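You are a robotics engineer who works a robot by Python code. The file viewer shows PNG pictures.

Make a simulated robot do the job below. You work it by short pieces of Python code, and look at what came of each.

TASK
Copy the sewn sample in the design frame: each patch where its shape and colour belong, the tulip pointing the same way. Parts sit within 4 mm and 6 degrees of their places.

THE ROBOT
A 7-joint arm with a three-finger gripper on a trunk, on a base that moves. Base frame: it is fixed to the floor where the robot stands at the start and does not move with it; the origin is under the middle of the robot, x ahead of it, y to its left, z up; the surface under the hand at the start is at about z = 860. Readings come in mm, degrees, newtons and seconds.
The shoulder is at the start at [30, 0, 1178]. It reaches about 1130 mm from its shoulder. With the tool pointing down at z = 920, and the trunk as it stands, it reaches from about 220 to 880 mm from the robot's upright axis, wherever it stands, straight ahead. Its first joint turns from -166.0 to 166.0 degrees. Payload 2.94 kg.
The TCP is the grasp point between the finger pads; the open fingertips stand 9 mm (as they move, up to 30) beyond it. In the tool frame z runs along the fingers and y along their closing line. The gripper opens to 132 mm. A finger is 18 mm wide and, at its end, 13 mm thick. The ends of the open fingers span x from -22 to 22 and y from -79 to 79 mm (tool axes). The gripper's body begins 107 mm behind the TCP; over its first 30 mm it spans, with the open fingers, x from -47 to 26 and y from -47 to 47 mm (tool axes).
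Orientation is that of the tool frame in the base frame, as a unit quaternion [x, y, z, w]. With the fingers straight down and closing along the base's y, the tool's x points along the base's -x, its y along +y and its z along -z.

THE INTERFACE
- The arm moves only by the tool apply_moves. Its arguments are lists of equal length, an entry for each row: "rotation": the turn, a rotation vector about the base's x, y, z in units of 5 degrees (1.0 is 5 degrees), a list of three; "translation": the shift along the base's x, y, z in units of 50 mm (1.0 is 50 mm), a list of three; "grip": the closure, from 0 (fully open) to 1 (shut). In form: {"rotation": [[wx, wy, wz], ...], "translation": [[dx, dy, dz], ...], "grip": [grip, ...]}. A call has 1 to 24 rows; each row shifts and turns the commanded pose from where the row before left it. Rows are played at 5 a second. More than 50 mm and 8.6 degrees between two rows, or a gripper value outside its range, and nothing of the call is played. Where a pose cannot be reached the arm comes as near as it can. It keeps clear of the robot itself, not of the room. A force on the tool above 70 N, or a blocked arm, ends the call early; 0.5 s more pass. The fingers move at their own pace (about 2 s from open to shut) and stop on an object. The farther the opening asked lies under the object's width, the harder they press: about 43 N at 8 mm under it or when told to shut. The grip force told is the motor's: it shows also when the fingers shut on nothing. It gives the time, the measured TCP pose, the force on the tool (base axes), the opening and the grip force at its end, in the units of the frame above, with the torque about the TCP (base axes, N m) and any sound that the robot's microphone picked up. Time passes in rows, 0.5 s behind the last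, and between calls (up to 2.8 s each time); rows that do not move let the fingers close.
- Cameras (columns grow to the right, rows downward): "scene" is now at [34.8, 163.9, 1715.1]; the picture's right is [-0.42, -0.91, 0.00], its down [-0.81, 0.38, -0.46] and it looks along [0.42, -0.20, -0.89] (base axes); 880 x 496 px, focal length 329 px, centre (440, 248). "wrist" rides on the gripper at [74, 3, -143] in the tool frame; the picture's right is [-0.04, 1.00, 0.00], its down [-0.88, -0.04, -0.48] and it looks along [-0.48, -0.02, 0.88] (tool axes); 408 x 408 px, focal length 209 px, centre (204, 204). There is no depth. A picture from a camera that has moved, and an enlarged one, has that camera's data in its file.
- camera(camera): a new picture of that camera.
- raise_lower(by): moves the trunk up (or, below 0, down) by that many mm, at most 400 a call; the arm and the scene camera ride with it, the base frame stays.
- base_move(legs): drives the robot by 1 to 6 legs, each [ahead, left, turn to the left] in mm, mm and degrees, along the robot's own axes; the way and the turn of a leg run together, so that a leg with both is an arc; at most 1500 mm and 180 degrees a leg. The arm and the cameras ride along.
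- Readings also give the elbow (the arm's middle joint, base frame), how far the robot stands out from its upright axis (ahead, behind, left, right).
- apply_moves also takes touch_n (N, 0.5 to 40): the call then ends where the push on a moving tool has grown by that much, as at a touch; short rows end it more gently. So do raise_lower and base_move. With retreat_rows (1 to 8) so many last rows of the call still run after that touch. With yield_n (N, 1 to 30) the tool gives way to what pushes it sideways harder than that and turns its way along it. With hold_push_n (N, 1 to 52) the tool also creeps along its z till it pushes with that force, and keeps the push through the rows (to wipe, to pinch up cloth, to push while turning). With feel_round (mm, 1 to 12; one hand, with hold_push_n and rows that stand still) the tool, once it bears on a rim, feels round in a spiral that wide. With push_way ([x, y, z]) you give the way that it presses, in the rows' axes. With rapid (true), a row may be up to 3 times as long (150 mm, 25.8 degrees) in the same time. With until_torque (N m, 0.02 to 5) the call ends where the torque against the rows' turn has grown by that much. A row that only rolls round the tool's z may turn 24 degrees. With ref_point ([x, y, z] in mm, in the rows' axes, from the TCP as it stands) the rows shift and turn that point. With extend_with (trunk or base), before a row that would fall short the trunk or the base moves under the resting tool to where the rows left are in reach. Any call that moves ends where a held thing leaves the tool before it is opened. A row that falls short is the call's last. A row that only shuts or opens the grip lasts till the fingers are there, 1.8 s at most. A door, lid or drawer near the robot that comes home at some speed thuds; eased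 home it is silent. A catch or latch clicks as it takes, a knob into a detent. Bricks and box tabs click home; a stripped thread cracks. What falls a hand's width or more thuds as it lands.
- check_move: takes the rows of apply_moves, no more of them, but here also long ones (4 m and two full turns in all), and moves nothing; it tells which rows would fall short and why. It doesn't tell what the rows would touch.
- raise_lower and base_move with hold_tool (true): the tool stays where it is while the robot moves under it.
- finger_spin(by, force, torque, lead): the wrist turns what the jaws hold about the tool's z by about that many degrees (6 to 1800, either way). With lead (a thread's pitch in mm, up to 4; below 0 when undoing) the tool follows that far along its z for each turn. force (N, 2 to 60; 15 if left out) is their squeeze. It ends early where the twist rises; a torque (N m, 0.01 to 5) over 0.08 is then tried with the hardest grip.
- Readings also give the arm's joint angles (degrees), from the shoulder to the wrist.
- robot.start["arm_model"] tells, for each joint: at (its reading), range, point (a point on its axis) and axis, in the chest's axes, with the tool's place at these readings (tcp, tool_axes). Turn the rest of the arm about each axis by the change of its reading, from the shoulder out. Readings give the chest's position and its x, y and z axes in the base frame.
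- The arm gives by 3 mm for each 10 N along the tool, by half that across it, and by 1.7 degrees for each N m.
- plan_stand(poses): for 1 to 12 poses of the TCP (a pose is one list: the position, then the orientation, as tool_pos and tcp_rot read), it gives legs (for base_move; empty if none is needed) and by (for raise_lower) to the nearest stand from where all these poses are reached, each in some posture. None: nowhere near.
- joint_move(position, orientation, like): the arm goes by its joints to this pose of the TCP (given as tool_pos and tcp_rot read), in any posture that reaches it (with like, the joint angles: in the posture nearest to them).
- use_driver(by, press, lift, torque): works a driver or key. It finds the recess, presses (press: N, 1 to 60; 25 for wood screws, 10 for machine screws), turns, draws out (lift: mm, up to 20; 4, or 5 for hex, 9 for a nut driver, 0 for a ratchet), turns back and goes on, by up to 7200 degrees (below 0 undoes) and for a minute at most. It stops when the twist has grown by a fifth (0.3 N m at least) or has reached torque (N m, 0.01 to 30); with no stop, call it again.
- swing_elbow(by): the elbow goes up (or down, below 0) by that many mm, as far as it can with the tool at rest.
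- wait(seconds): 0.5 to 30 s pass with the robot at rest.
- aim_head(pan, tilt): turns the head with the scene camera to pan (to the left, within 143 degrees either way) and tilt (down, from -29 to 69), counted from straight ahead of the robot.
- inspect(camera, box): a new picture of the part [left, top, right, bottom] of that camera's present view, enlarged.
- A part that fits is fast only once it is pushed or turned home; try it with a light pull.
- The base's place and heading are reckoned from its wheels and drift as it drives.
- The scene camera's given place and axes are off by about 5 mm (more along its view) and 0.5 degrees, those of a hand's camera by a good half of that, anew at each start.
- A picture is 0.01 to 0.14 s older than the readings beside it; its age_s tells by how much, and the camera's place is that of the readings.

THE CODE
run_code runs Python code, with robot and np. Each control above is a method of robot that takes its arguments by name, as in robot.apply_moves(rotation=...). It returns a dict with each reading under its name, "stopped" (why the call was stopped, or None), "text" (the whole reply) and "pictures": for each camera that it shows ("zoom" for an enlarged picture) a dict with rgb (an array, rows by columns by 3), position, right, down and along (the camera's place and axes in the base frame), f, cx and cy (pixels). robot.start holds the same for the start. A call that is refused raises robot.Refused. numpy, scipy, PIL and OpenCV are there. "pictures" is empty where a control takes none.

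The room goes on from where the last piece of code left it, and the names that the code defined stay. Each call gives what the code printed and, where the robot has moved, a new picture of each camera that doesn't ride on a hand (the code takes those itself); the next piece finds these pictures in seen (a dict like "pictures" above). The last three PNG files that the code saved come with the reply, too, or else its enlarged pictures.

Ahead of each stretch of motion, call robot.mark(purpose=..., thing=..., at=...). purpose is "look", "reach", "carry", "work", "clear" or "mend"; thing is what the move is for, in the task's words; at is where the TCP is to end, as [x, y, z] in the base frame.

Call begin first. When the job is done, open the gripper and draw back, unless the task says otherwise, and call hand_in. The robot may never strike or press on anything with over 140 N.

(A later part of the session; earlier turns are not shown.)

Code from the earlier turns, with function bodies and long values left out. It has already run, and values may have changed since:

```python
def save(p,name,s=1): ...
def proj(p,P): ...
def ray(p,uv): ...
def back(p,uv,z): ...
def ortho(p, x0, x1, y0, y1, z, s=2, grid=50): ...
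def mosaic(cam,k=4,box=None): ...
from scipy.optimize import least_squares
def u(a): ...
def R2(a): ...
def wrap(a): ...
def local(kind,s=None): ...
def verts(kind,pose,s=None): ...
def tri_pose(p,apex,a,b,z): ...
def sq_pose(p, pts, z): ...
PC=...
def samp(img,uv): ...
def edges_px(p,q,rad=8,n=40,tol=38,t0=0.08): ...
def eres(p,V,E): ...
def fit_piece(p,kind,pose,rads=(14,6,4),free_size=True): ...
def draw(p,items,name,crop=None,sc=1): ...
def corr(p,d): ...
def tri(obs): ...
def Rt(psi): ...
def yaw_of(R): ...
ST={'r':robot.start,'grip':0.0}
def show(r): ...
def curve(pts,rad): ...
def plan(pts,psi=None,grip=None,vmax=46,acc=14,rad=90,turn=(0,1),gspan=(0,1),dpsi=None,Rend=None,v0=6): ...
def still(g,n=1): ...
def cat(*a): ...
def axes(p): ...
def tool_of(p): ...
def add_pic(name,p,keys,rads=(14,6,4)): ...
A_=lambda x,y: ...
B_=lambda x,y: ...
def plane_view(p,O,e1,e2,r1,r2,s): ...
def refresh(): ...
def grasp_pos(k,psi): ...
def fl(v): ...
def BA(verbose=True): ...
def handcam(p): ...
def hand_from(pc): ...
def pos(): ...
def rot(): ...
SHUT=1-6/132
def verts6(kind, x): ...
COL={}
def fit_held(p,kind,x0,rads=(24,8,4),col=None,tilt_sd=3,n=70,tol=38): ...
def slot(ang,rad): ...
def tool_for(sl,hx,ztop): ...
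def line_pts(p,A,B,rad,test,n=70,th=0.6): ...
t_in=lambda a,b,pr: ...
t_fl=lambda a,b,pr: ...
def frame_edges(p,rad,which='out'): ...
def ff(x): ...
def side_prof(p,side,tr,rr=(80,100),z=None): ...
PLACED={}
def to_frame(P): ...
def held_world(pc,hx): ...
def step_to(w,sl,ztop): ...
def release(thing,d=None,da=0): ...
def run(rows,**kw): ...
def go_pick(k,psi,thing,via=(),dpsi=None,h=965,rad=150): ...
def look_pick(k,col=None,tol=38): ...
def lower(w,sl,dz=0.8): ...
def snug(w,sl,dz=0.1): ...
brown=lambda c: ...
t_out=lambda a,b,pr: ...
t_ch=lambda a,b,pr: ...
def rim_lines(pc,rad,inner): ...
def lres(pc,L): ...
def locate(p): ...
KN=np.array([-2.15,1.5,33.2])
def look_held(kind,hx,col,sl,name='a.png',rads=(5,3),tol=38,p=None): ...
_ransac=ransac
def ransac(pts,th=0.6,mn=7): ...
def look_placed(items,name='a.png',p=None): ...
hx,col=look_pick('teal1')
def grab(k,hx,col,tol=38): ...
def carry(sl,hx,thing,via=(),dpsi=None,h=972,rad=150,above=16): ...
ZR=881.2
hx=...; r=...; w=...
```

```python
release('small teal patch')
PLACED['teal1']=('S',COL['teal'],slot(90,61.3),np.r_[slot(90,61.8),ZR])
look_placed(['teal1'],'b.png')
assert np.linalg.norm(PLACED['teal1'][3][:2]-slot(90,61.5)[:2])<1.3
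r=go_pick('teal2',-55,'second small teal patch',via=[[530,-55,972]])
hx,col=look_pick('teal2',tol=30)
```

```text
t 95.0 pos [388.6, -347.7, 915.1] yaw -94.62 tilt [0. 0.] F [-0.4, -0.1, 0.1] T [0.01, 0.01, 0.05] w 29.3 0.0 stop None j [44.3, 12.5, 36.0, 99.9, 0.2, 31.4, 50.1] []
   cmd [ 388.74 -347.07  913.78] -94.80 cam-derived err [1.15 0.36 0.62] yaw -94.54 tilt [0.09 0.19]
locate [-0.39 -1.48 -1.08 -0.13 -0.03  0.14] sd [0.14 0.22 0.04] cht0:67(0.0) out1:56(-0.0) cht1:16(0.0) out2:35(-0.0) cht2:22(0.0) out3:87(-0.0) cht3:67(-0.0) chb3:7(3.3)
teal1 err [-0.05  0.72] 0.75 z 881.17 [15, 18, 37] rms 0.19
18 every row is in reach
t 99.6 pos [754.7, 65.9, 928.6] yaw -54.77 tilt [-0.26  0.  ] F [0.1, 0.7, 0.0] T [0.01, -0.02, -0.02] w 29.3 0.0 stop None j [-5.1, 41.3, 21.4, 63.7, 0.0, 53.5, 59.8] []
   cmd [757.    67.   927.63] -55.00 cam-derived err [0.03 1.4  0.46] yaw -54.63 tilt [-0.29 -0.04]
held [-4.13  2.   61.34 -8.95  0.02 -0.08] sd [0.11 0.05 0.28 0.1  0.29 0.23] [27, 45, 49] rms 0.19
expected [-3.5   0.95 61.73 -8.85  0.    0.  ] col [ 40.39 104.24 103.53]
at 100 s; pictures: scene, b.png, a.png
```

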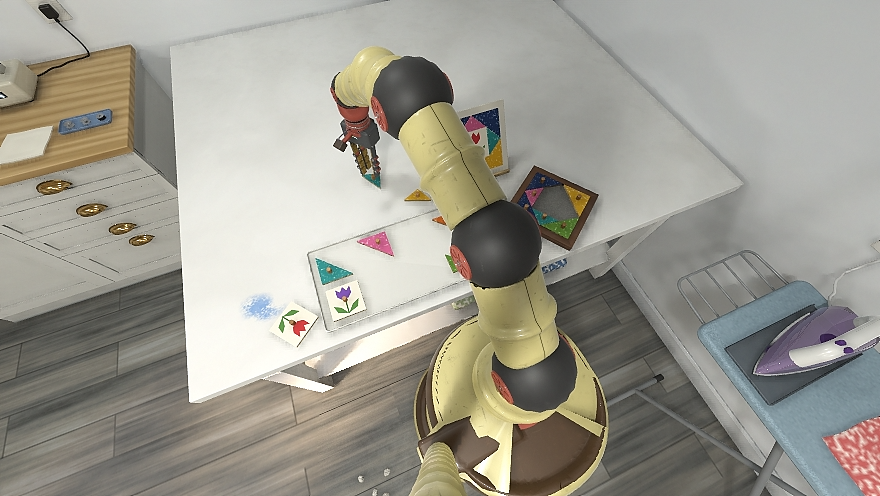

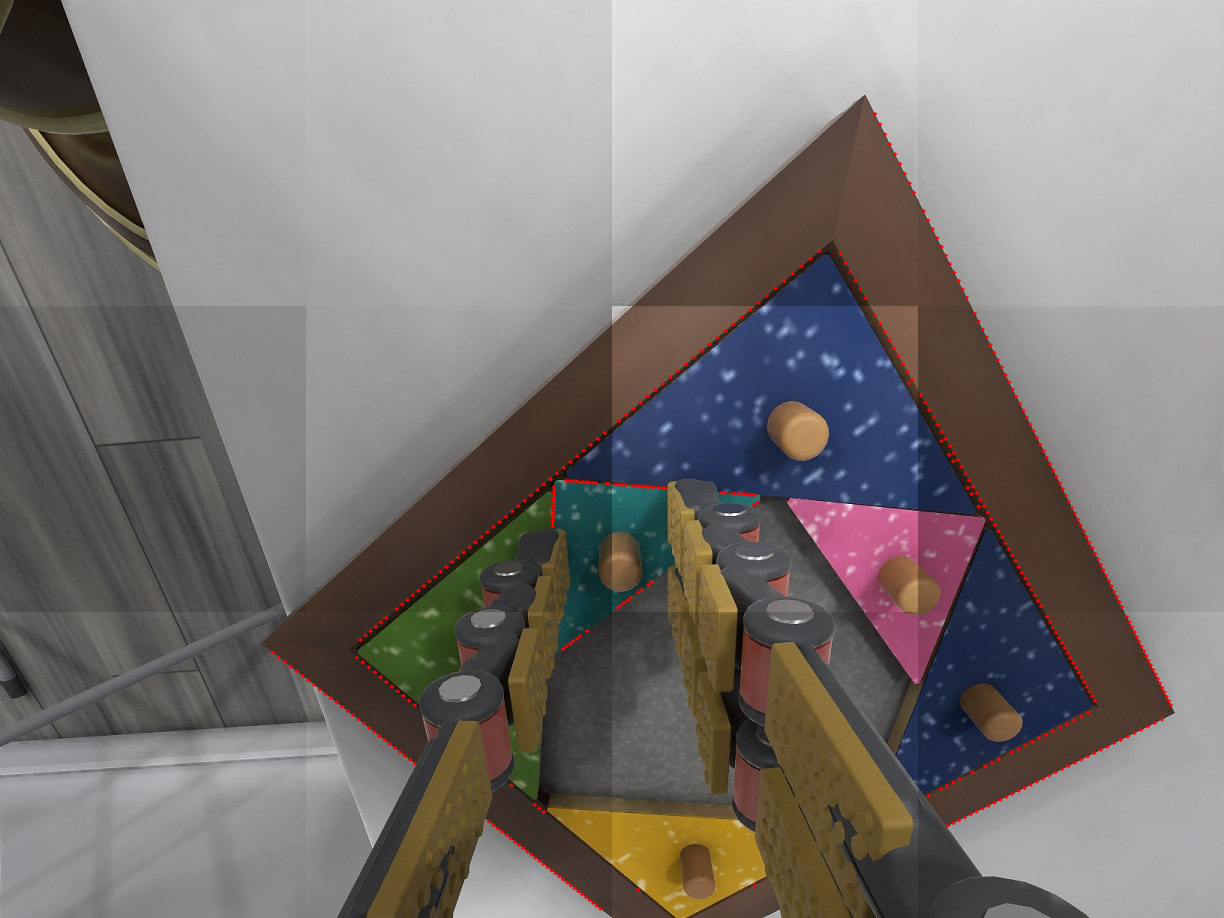

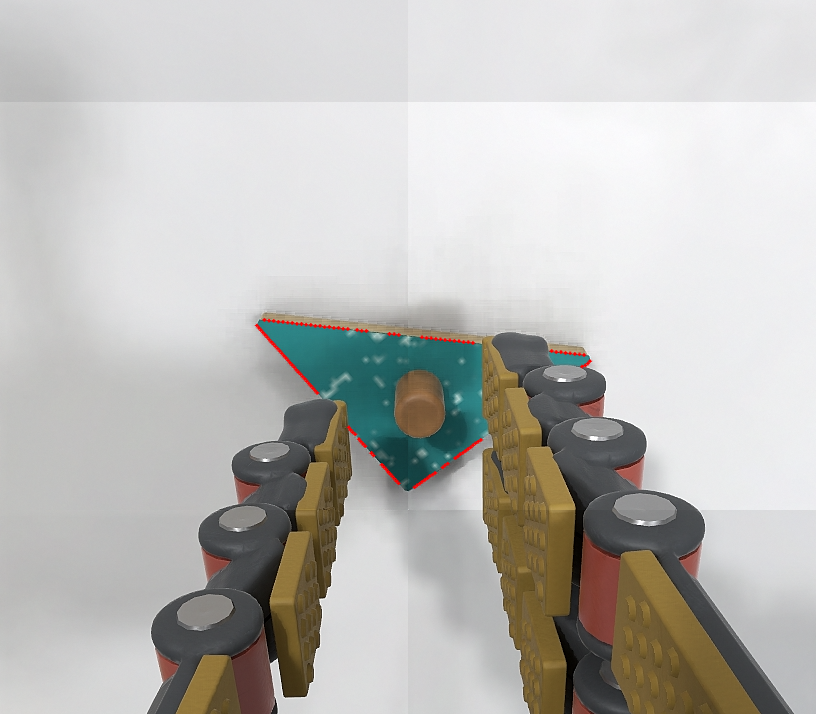

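```python
hx=grab('teal2',hx,col,tol=30)
r=carry(slot(-90,59.5),hx,'second small teal patch',via=[[525,-60,972]])
hx,w=look_held('S',hx,col,slot(-90,61.3),rads=(8,4),tol=30)
```

```text
d [  1.16  -1.01 -28.03]
t 100.9 pos [757.4, 65.3, 901.4] yaw -54.77 tilt [-0.36  0.06] F [0.4, -0.1, -0.1] T [0.0, 0.01, -0.02] w 29.3 0.1 stop None j [-5.0, 43.3, 22.1, 62.9, 0.0, 51.6, 59.7] []
   cmd [758.16  65.99 899.6 ] -55.00 cam-derived err [-0.48  0.63  0.4 ] yaw -54.59 tilt [-0.33 -0.09]
held [-2.55  1.46 33.9  -9.05  0.01 -0.02] sd [0.11 0.06 0.27 0.12 0.29 0.25] [14, 37, 30] rms 0.16
t 102.1 pos [757.5, 65.8, 901.7] yaw -54.77 tilt [-0.36  0.06] F [0.1, 0.1, 0.0] T [0.01, 0.01, 0.01] w 10.2 17.8 stop None j [-5.1, 43.3, 22.0, 62.9, -0.1, 51.7, 59.9] []
   cmd [758.16  65.99 899.6 ] -55.00 cam-derived err [-0.19  1.5   1.64] yaw -54.70 tilt [-0.28 -0.19]
held [ -2.08   1.59  34.02 -18.1    0.11   0.11] sd [0.1  0.08 0.27 0.16 0.47 0.36] [13, 39, 36] rms 0.13
19 every row is in reach
t 107.0 pos [454.0, -450.2, 931.0] yaw -39.37 tilt [-0.11  0.04] F [0.3, 1.1, 0.0] T [0.0, -0.01, -0.01] w 10.2 18.3 stop None j [46.9, 25.1, 29.9, 82.0, 0.1, 42.7, -7.5] []
   cmd [ 453.89 -449.97  929.92] -39.47 cam-derived err [0.6  0.69 0.95] yaw -39.45 tilt [-0.11  0.08]
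locate [-1.33 -0.5   0.15 -0.17  0.05  0.1 ] sd [0.24 0.14 0.07] cht0:9(-0.0) out1:62(0.0) cht1:51(-0.1) out2:43(0.0) cht2:36(-0.0) out3:78(0.0) cht3:67(-0.0)
held [ -2.19   1.59  34.26 -17.57   0.71  -0.63] sd [0.2  0.26 0.69 0.7  2.06 1.26] [11, 39, 36] rms 0.15
hx [ -2.14   1.66  34.08 -17.84   0.02  -0.1 ] rms 0.16 hand-cmd [-0.15 -0.14  0.88] -0.00
piece [ 456.45 -450.21  896.72  -57.31] err to slot (frame axes) [0.47 1.69] 0.26 corner z [896.79 896.71 896.65]
at 107 s; pictures: scene, b.png, a.png
```

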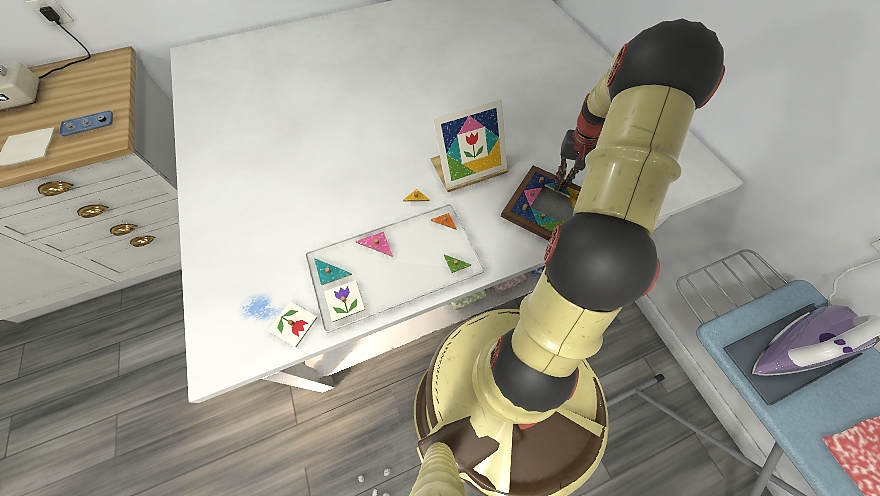

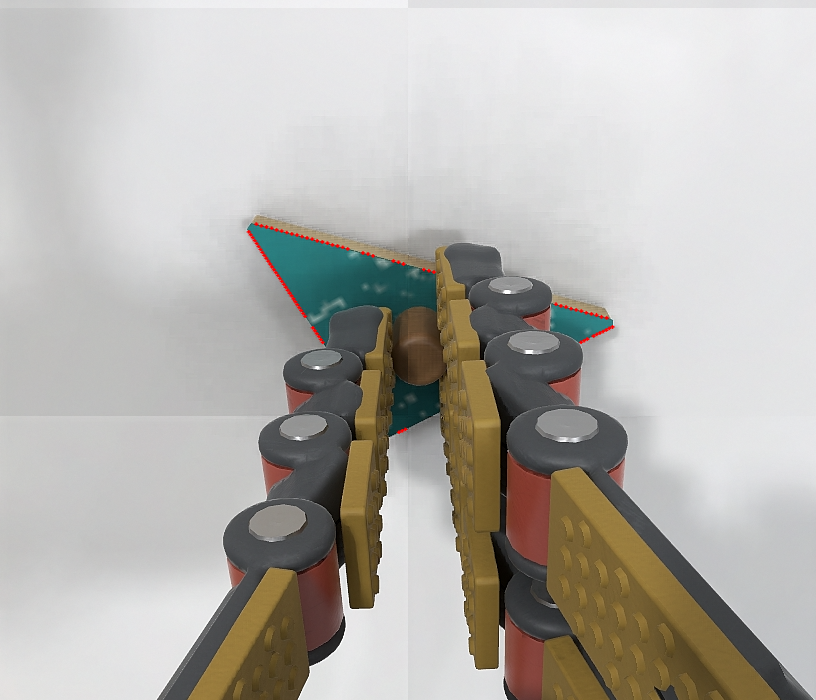

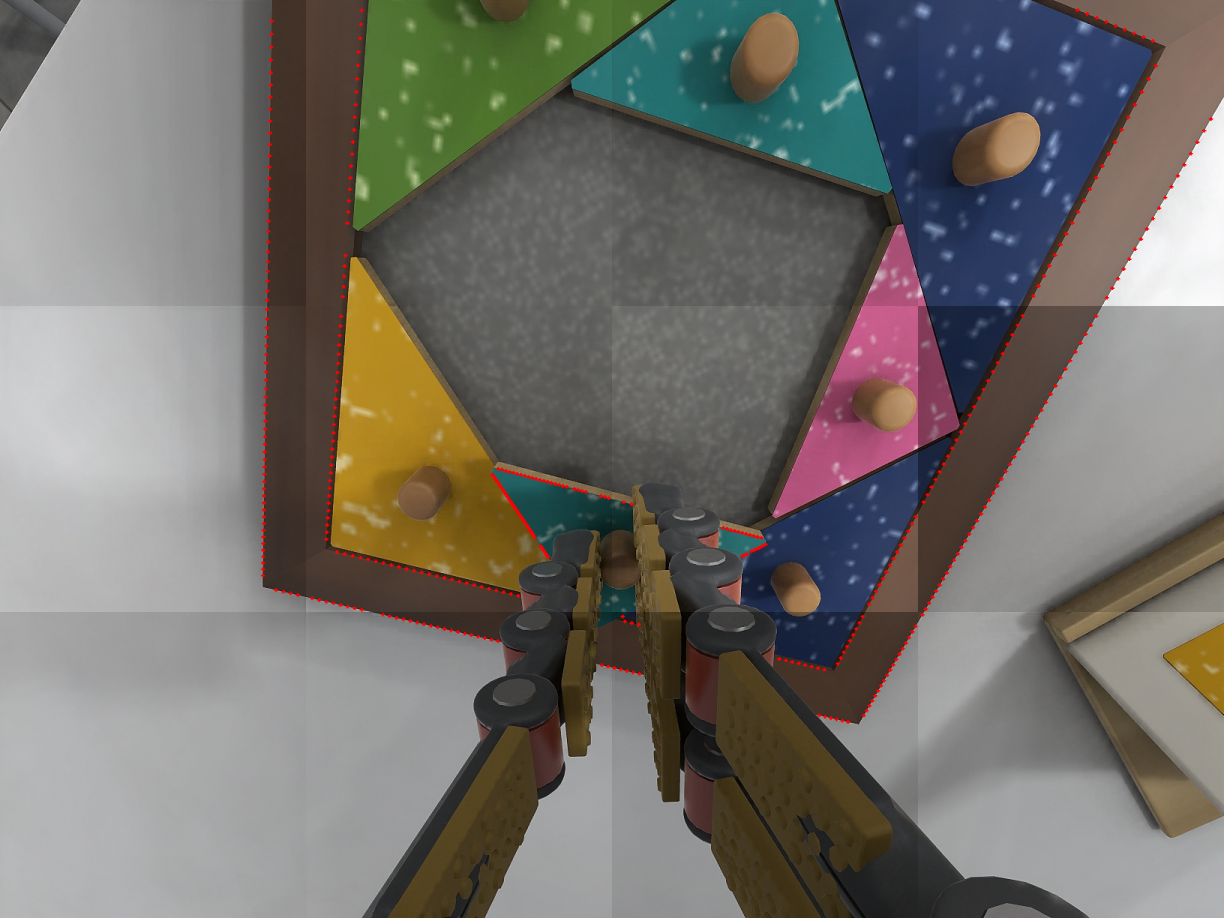

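```python
r=lower(w,slot(-90,59.5))
hx,w=look_held('S',hx,col,slot(-90,61.3),tol=30)
if not r['stopped'] and w[2]<ZR+2.5:
    r=snug(w,slot(-90,62.0),0.2)
    hx,w=look_held('S',hx,col,slot(-90,61.3),tol=30)
```

```text
lower [ -0.45  -0.16 -14.72] -0.25729999281310256
t 108.5 pos [453.0, -451.1, 917.2] yaw -39.52 tilt [ 0.11 -0.04] F [-0.1, -0.5, 0.7] T [0.0, 0.01, 0.0] w 10.2 17.8 stop None j [47.0, 26.0, 30.5, 81.9, 0.2, 41.3, -7.6] []
   cmd [ 453.43 -450.13  915.2 ] -39.73 cam-derived err [-0.4   0.45  0.8 ] yaw -39.36 tilt [-0.04  0.  ]
locate [-0.59 -0.27 -0.79 -0.09  0.03  0.2 ] sd [0.22 0.13 0.06] cht0:5(-0.0) out1:60(0.0) cht1:45(-0.1) out2:43(0.0) cht2:35(-0.0) out3:70(0.0) cht3:70(-0.0)
held [ -2.03   1.56  34.02 -17.7    0.59   0.25] sd [0.28 0.28 0.8  0.82 2.2  1.88] [11, 36, 36] rms 0.14
hx [ -2.08   1.61  34.   -17.85   0.03   0.01] rms 0.16 hand-cmd [-1.02  0.44  1.56] 0.24
piece [ 455.08 -449.79  882.77  -57.34] err to slot (frame axes) [-0.47  2.78] 0.23 corner z [882.78 882.79 882.72]
snug [ 2.27 -2.68 -1.37] -0.2319599921279405
t 109.4 pos [454.6, -452.1, 915.7] yaw -39.52 tilt [0.04 0.11] F [0.3, -0.1, 0.0] T [0.0, 0.01, 0.0] w 10.2 17.8 stop None j [47.0, 26.5, 30.3, 81.3, 0.1, 41.6, -7.6] []
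   cmd [ 455.7  -452.81  913.84] -39.96 cam-derived err [-0.86  1.39  0.47] yaw -39.43 tilt [-0.1   0.05]
locate [-0.98  0.58 -0.89 -0.1   0.06  0.14] sd [0.22 0.13 0.07] out1:60(0.0) cht1:43(-0.2) out2:45(0.0) cht2:38(-0.0) out3:70(0.0) cht3:68(-0.0)
held [ -2.     1.57  33.89 -17.72   0.42   0.08] sd [0.18 0.24 0.65 0.61 1.8  0.95] [14, 36, 36] rms 0.14
hx [ -2.05   1.6   33.94 -17.84   0.03   0.03] rms 0.15 hand-cmd [-1.14  0.68  1.74] 0.48
piece [ 457.16 -452.21  881.64  -57.31] err to slot (frame axes) [-0.01 -0.38] 0.26 corner z [881.61 881.66 881.63]
at 109 s; pictures: scene, a.png
```

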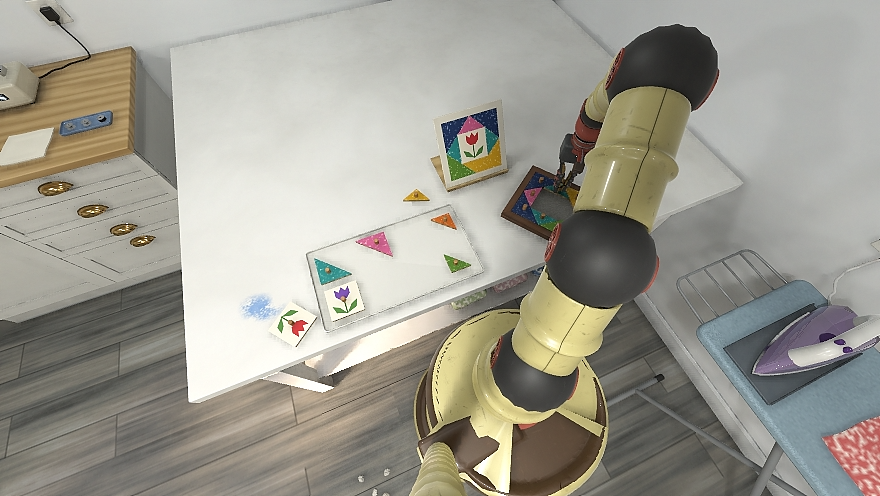

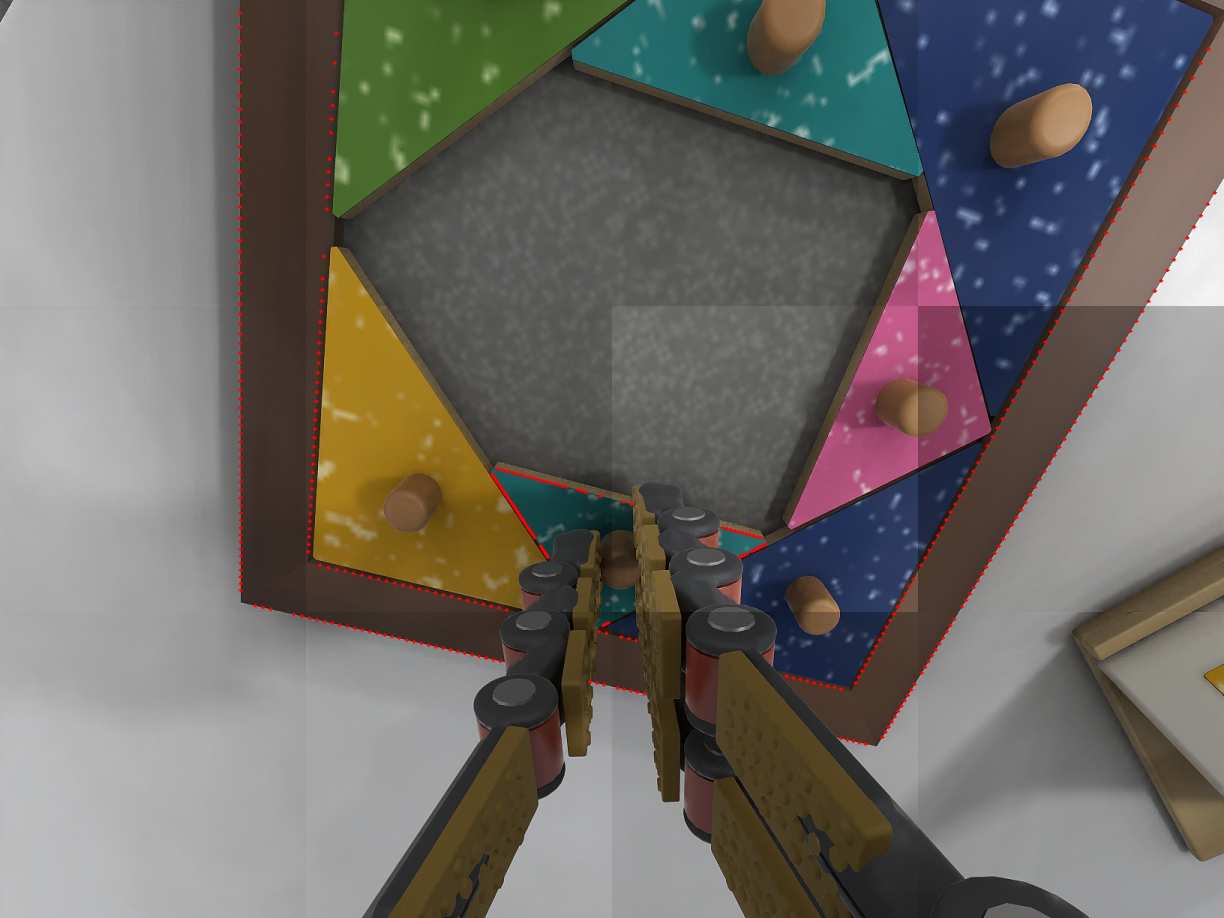

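```python
release('second small teal patch')
PLACED['teal2']=('S',COL['teal'],slot(-90,61.3),np.r_[slot(-90,61.7),ZR])
look_placed(['teal2'],'b.png')
assert np.linalg.norm(PLACED['teal2'][3][:2]-slot(-90,61.5)[:2])<1.3
r=go_pick('yelS',0,'small yellow patch',via=[[520,-70,972]])
hx,col=look_pick('yelS')
```

```text
t 110.4 pos [455.1, -453.9, 916.4] yaw -39.99 tilt [0.04 0.11] F [0.0, 0.7, -0.9] T [-0.01, -0.01, -0.01] w 29.7 0.1 stop None j [47.0, 26.6, 30.3, 81.2, 0.1, 41.7, -7.1] []
   cmd [ 455.7  -452.81  913.84] -39.96 cam-derived err [-1.36 -0.43  0.96] yaw -39.92 tilt [-0.13  0.15]
locate [ 0.5   0.06 -0.72 -0.1   0.01  0.14] sd [0.25 0.13 0.07] out1:59(0.0) cht1:39(-0.1) out2:46(0.0) cht2:36(-0.0) out3:70(0.0) cht3:67(-0.0)
teal2 err [-0.48 -0.46] 0.44 z 881.23 [18, 28, 31] rms 0.19
16 every row is in reach
t 114.8 pos [631.3, -41.9, 930.1] yaw 0.34 tilt [-0.11 -0.11] F [0.0, -0.2, 0.2] T [0.0, 0.0, 0.02] w 29.7 0.1 stop None j [4.0, 22.9, 31.2, 84.3, -0.1, 41.3, -4.2] []
   cmd [632.37 -38.71 927.63] 0.00 cam-derived err [-0.13 -3.07  1.94] yaw 0.29 tilt [-0.06 -0.21]
held [ -3.11   4.72  62.69 -24.22   0.04   0.03] sd [0.11 0.04 0.31 0.09 0.28 0.28] [29, 40, 66] rms 0.12
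expected [ -2.44   4.83  63.2  -24.17   0.     0.  ] col [171.85 132.13  37.32]
at 115 s; pictures: scene, b.png, a.png
```

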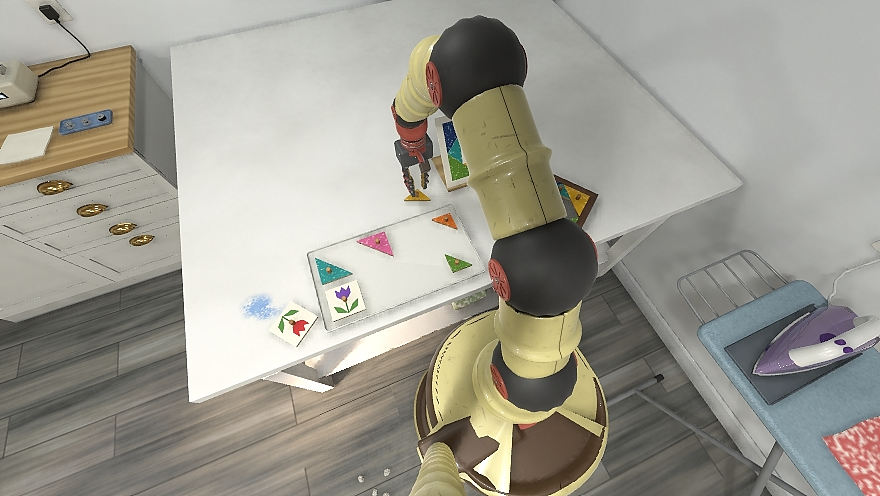

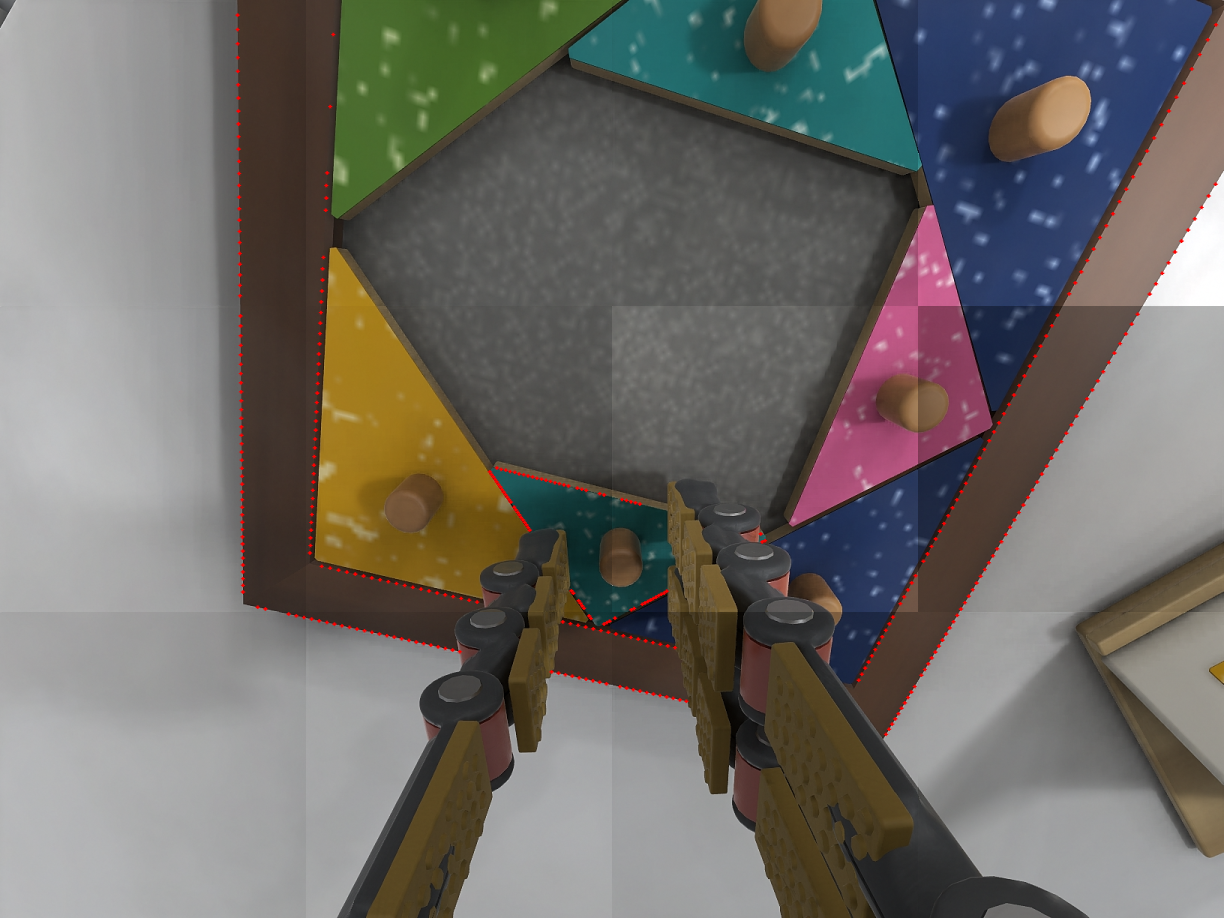

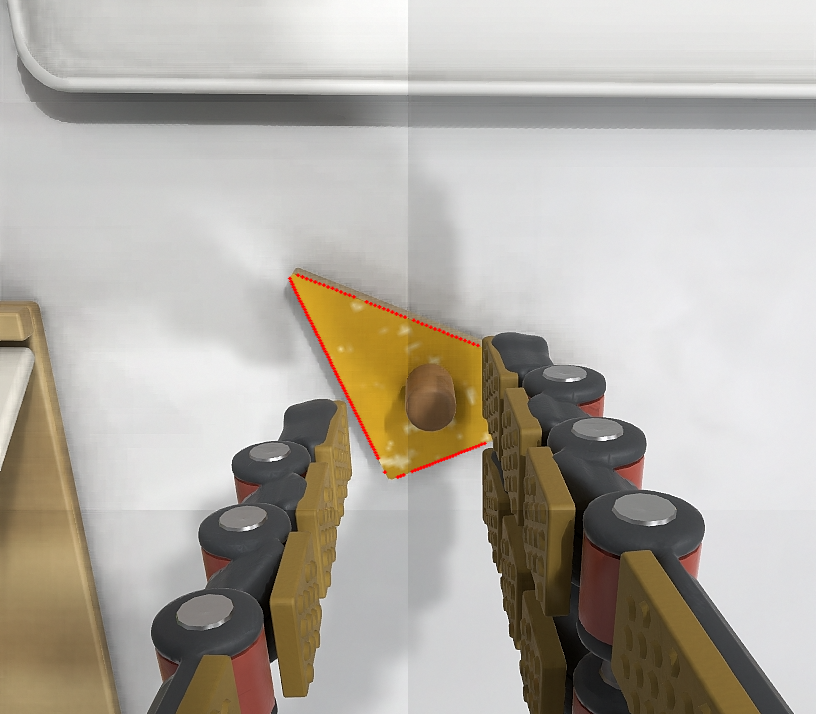

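```python
hx=grab('yelS',hx,col)
r=carry(slot(180,59.5),hx,'small yellow patch',via=[[505,-90,972]])
hx,w=look_held('S',hx,col,slot(180,61.3),rads=(8,4))
```

```text
d [  0.72   2.41 -28.3 ]
t 116.0 pos [633.5, -37.5, 901.3] yaw 0.34 tilt [-0.11 -0.11] F [0.1, 0.4, 0.8] T [0.01, 0.04, 0.02] w 29.7 0.0 stop None j [3.6, 25.2, 32.3, 83.4, -0.2, 38.9, -3.7] []
   cmd [633.09 -36.3  899.33] 0.00 cam-derived err [-0.42 -0.35  0.1 ] yaw 0.35 tilt [-0.09 -0.19]
held [ -2.03  -0.09  33.74 -24.27   0.14   0.11] sd [0.11 0.06 0.31 0.11 0.31 0.3 ] [20, 38, 38] rms 0.17
t 117.2 pos [633.3, -37.4, 901.7] yaw 0.34 tilt [-0.23 -0.12] F [-0.4, -0.1, -0.3] T [0.01, -0.02, 0.01] w 10.4 17.9 stop None j [3.6, 25.1, 32.3, 83.4, -0.2, 39.0, -3.7] []
   cmd [633.09 -36.3  899.33] 0.00 cam-derived err [-0.63 -0.13  0.54] yaw 0.35 tilt [-0.14 -0.22]
held [ -2.24   1.56  33.95 -24.66   0.    -0.01] sd [0.11 0.07 0.31 0.15 0.42 0.37] [14, 35, 38] rms 0.16
21 every row is in reach
t 122.4 pos [374.7, -431.5, 931.8] yaw -122.36 tilt [0.05 0.16] F [0.4, 0.7, -0.6] T [0.0, 0.0, 0.0] w 10.4 16.9 stop None j [51.5, 16.5, 34.2, 91.5, 0.2, 37.7, 70.9] []
   cmd [ 374.28 -429.02  929.85] -122.91 cam-derived err [ 2.41 -1.11  0.37] yaw -122.50 tilt [-0.04  0.25]
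locate [-0.6  -1.25 -1.53 -0.03 -0.05  0.09] sd [0.24 0.16 0.06] out0:57(-0.0) cht0:53(-0.0) chb0:14(3.9) out1:41(0.0) cht1:29(-0.0) chb1:6(-3.2) out2:74(0.0) cht2:69(-0.0) out3:5(0.0) cht3:26(-0.0)
held [ -2.26   1.59  33.95 -24.67   0.    -0.  ] sd [0.7  0.55 2.87 0.76 1.79 2.51] [0, 35, 41] rms 0.16
hx [ -2.24   1.58  33.91 -24.68   0.     0.02] rms 0.17 hand-cmd [2.91 0.75 1.25] 0.35
piece [ 377.24 -430.86  897.17 -147.23] err to slot (frame axes) [ 5.28 -0.79] 0.34 corner z [897.14 896.95 897.41]
at 122 s; pictures: scene, b.png, a.png
```

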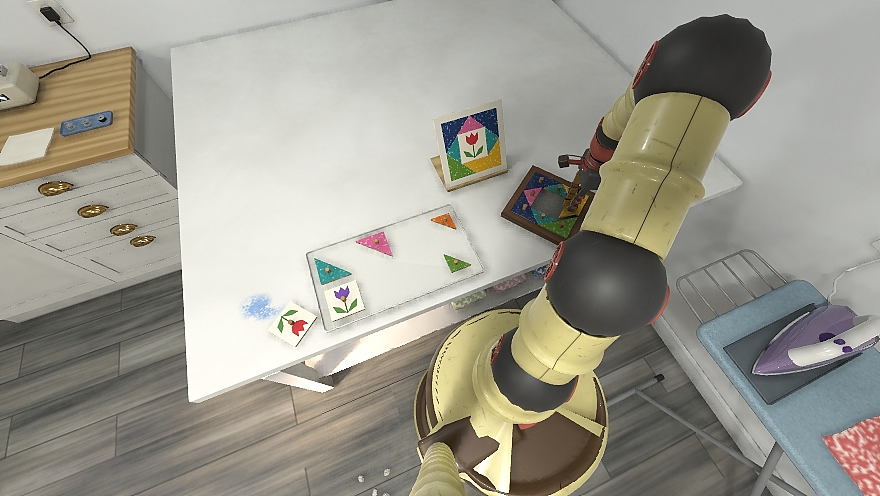

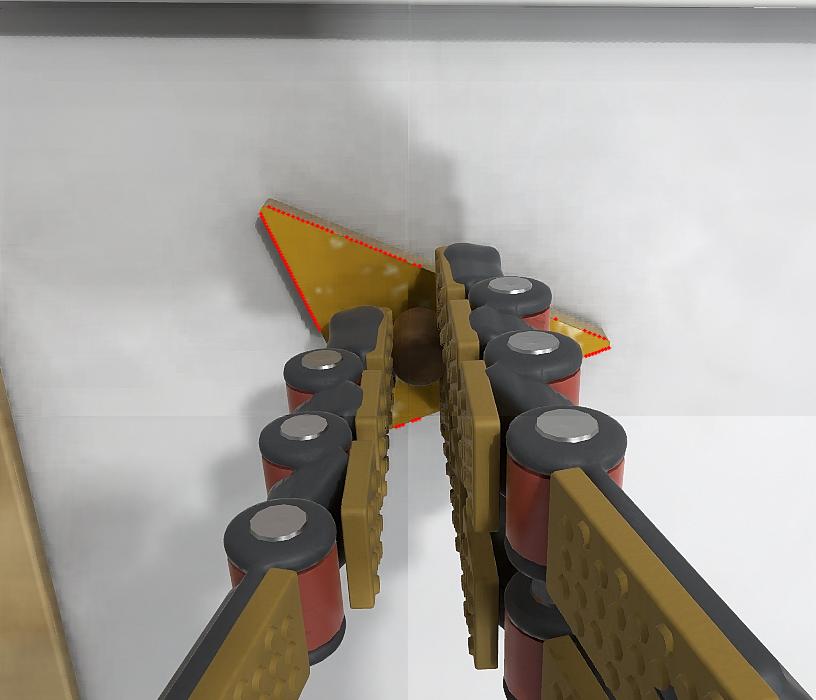

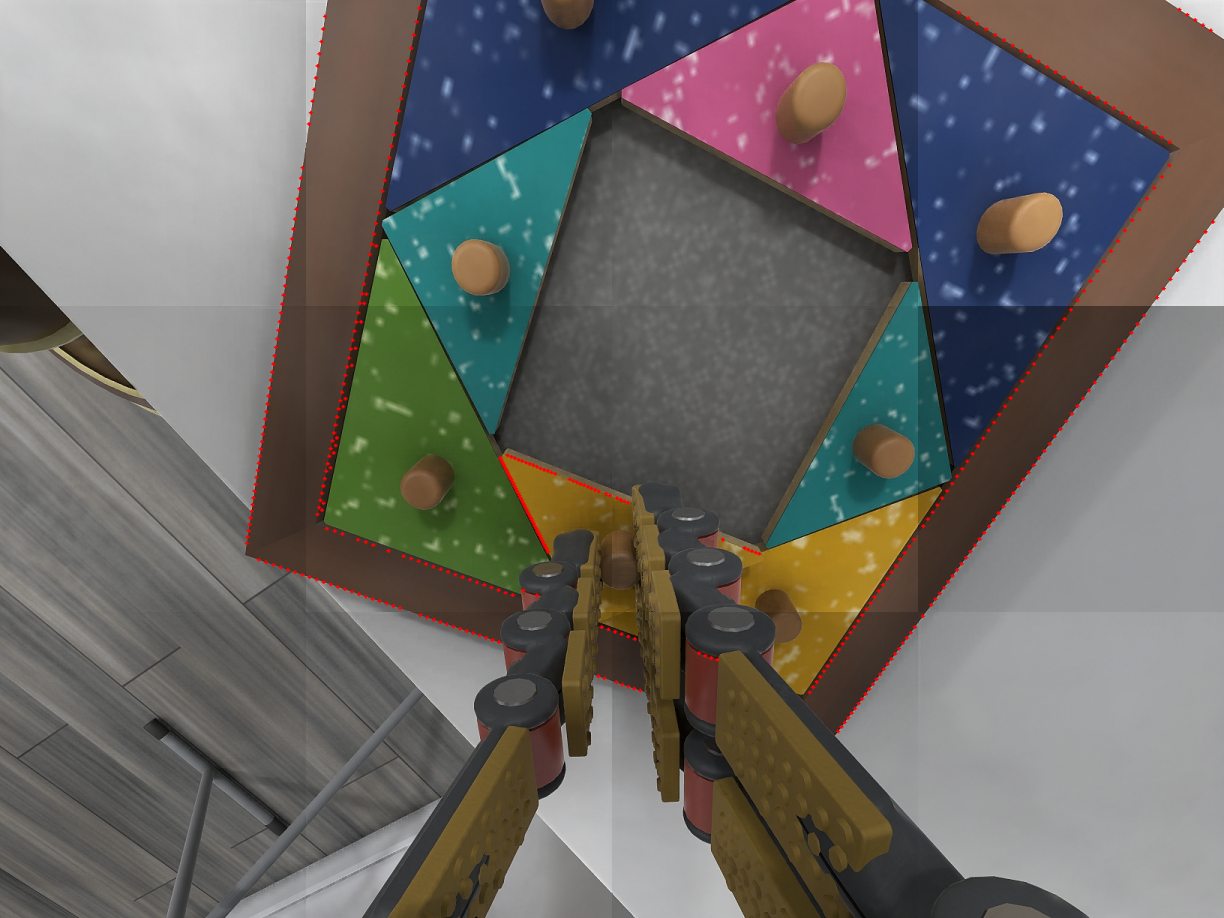

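```python
r=lower(w,slot(180,58.7))
hx,w=look_held('S',hx,col,slot(180,61.3))
if not r['stopped'] and w[2]<ZR+2.5:
    r=snug(w,slot(180,62.0),0.2)
    hx,w=look_held('S',hx,col,slot(180,61.3))
```

```text
lower [ -2.69  -0.77 -15.17] -0.33647124801410655
t 124.1 pos [370.9, -431.6, 916.8] yaw -122.87 tilt [-0.11  0.2 ] F [0.2, -0.2, 0.3] T [0.01, 0.02, 0.02] w 10.4 16.9 stop None j [51.8, 17.5, 35.0, 91.5, 0.2, 36.2, 71.1] []
   cmd [ 371.59 -429.79  914.68] -123.24 cam-derived err [1.55 1.04 0.9 ] yaw -123.05 tilt [-0.15  0.36]
locate [-0.08 -0.8  -0.83 -0.03  0.01  0.06] sd [0.23 0.14 0.06] out0:58(-0.0) cht0:49(-0.0) chb0:10(3.7) out1:42(0.0) cht1:20(-0.1) out2:66(0.0) cht2:65(-0.0) cht3:17(-0.0)
held [ -2.31   1.6   33.95 -24.67   0.06   0.12] sd [0.24 0.21 0.85 0.5  1.42 1.17] [14, 35, 42] rms 0.21
hx [ -2.29   1.6   33.9  -24.69   0.01   0.1 ] rms 0.21 hand-cmd [2.19 1.93 1.37] 0.18
piece [ 373.74 -430.44  882.13 -147.75] err to slot (frame axes) [2.56 1.43] -0.18 corner z [882.08 881.82 882.51]
snug [-1.98 -2.95 -0.73] 0.18276028927439825
t 124.9 pos [369.1, -432.8, 917.2] yaw -123.03 tilt [-0.11  0.2 ] F [0.5, 1.6, 0.0] T [0.07, -0.03, -0.03] w 10.4 17.2 stop None j [52.1, 17.6, 35.0, 91.3, 0.3, 36.2, 70.7] []
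   cmd [ 369.6  -432.74  913.95] -123.06 cam-derived err [0.78 0.33 0.68] yaw -123.01 tilt [-0.23  0.46]
locate [-0.39 -1.85 -1.91 -0.04  0.09  0.18] sd [0.24 0.14 0.06] out0:56(-0.0) cht0:46(-0.1) chb0:10(4.1) out1:43(0.0) cht1:29(-0.1) out2:68(-0.0) cht2:64(0.0) cht3:12(-0.0)
held [ -2.37   1.61  34.16 -24.57   0.35   0.  ] sd [0.24 0.21 0.84 0.51 1.46 1.18] [15, 34, 42] rms 0.18
hx [ -2.31   1.64  33.98 -24.68   0.02   0.14] rms 0.19 hand-cmd [2.18 2.39 1.63] -0.03
piece [ 371.78 -432.96  881.58 -147.77] err to slot (frame axes) [-0.46  0.36] -0.20 corner z [881.49 881.27 881.98]
at 125 s; pictures: scene, a.png
```

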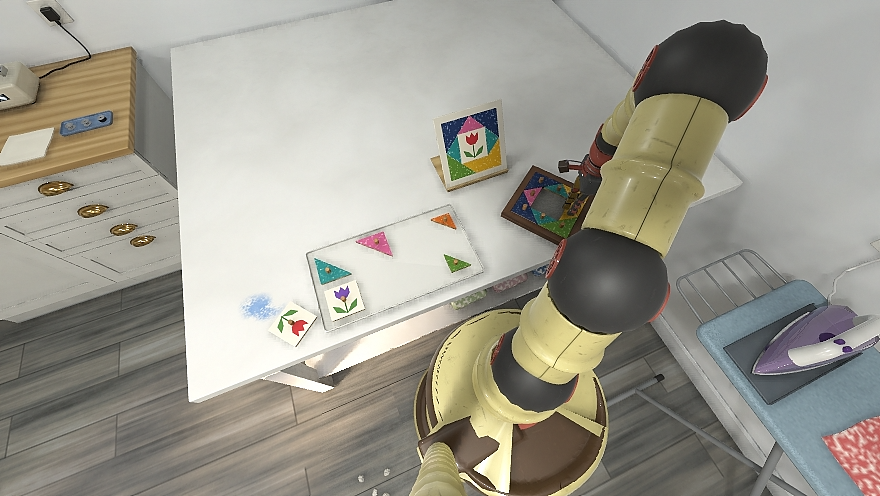

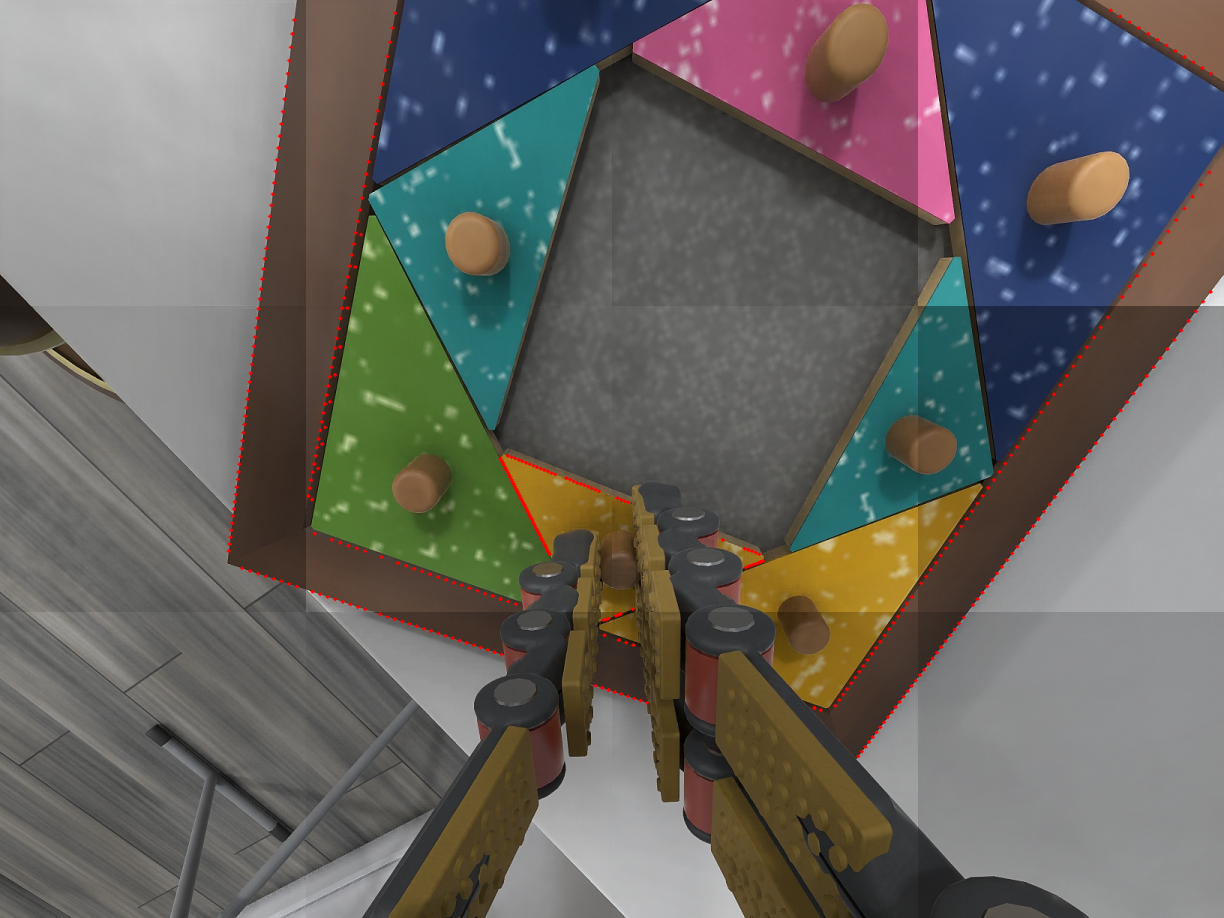

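```python
release('small yellow patch')
PLACED['yelS']=('S',COL['yel'],slot(180,61.3),np.r_[slot(180,61.7),ZR])
look_placed(['yelS','teal1','teal2','pinkS'],'b.png')
assert np.linalg.norm(PLACED['yelS'][3][:2]-slot(180,61.5)[:2])<1.3
r=go_pick('red',33,'red tulip square',dpsi=33-yaw_of(rot()))
hx,col=look_pick('red',tol=18)
```

```text
t 125.9 pos [367.5, -432.7, 916.8] yaw -122.77 tilt [-0.32  0.35] F [-0.4, 0.1, -0.1] T [0.02, 0.0, -0.01] w 29.6 0.0 stop None j [52.1, 17.5, 35.0, 91.4, 0.0, 36.2, 70.7] []
   cmd [ 369.6  -432.74  913.95] -123.06 cam-derived err [0.52 0.34 1.23] yaw -122.94 tilt [-0.24  0.33]
locate [-0.67 -1.48 -1.43 -0.08  0.06 -0.03] sd [0.23 0.15 0.07] out0:56(0.0) cht0:46(-0.0) out1:48(0.0) cht1:31(-0.2) out2:63(-0.0) cht2:61(0.0) cht3:11(-0.0)
yelS err [-0.4  -0.33] -0.98 z 881.20 [15, 30, 36] rms 0.19
teal1 err [-0.1   0.63] 0.79 z 880.97 [53, 50, 53] rms 0.18
teal2 err [-0.39 -0.49] 0.51 z 881.18 [50, 48, 52] rms 0.22
pinkS err [0.57 0.25] -0.60 z 880.99 [12, 52, 37] rms 0.20
Traceback (most recent call last):
  File "code49", line 6, in <module>
    r=go_pick('red',33,'red tulip square',dpsi=33-yaw_of(rot()))
  File "code26", line 18, in go_pick
    ck=robot.check_move(**rows)['text']; print(len(rows['grip']),ck); assert 'every row is in reach' in ck
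       ~~~~~~~~~~~~~~~~^^^^^^^^
Refused: rotation must be a list of 1 to 24 entries
at 126 s; pictures: scene, b.png
```

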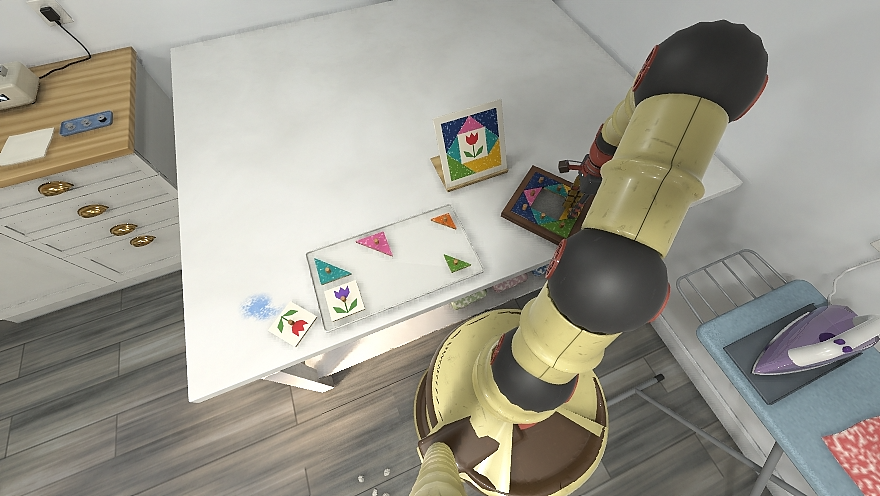

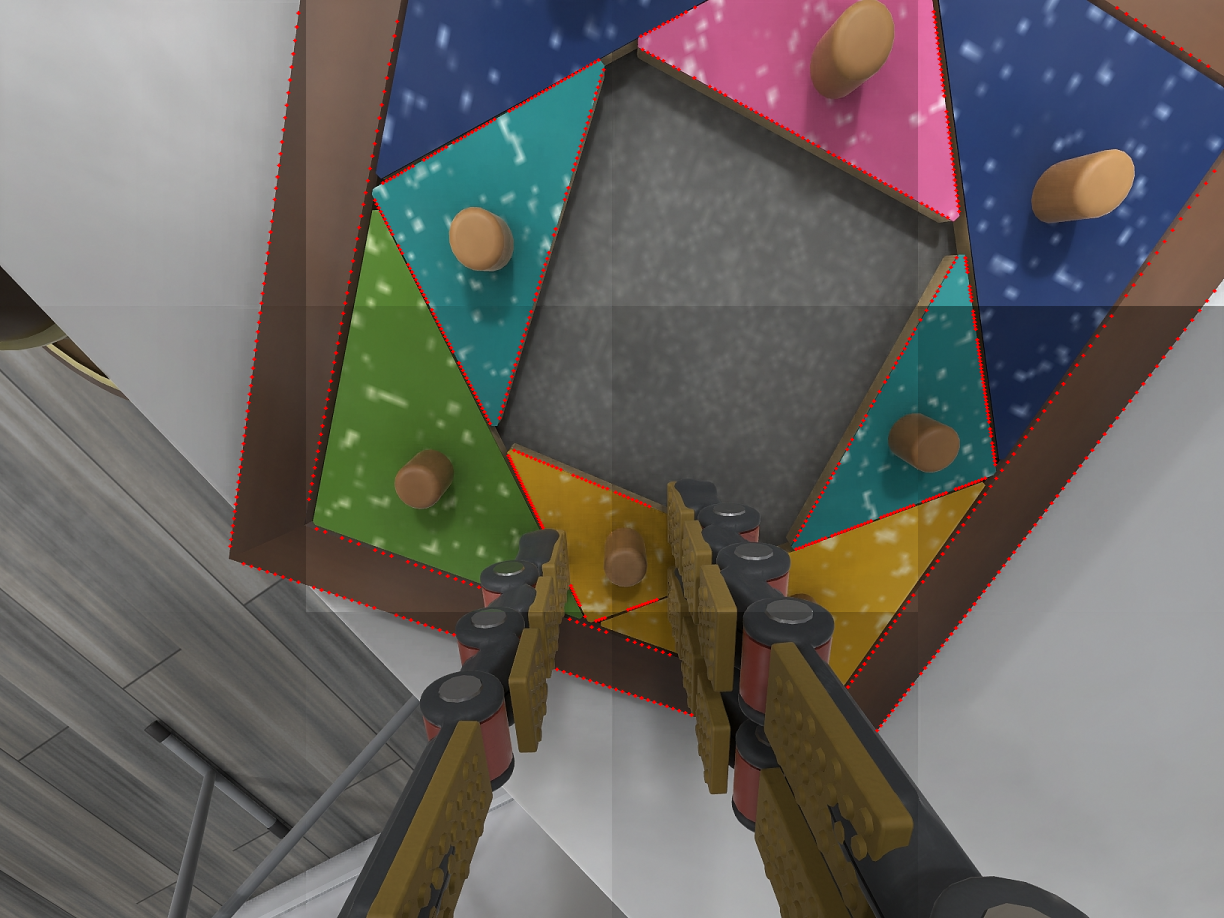

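```python
g=grasp_pos('red',35); p=pos()
rows=plan([[p[0],p[1],972],[430,0,972],[g[0],g[1],965],g+[0,0,28]],dpsi=35-yaw_of(rot()),turn=(0.02,0.995),rad=150,vmax=48.5,acc=15)
ck=robot.check_move(**rows)['text']; print(len(rows['grip']),ck); assert 'every row is in reach' in ck
print((p+np.cumsum(rows['translation'],0)*50)[:5])
robot.mark(purpose='reach',thing='red tulip square',at=fl(g)); r=run(rows)
hx,col=look_pick('red',tol=18)
```

```text
24 every row is in reach
[[ 369.6  -432.74  919.39]
 [ 369.62 -432.6   938.42]
 [ 372.79 -409.88  959.08]
 [ 378.73 -367.32  968.02]
 [ 384.8  -323.89  971.26]]
t 131.8 pos [393.8, 413.3, 929.6] yaw 35.38 tilt [ 0.14 -0.07] F [0.4, -0.5, 0.4] T [-0.01, 0.01, 0.02] w 29.6 0.1 stop None j [-48.7, 16.0, 34.7, 92.1, -0.2, 36.9, 13.6] []
   cmd [394.56 414.26 927.63] 35.00 cam-derived err [-1.82 -1.31  1.93] yaw 35.34 tilt [ 0.09 -0.11]
held [  -4.32    2.63   62.38 -178.16    0.12   -0.06] sd [0.04 0.05 0.16 0.09 0.26 0.16] [9, 32, 36, 44] rms 0.17
expected [  -4.46    1.69   63.21 -178.18    0.      0.  ] col [165.92 135.13 122.23]
at 132 s; pictures: scene, a.png
```

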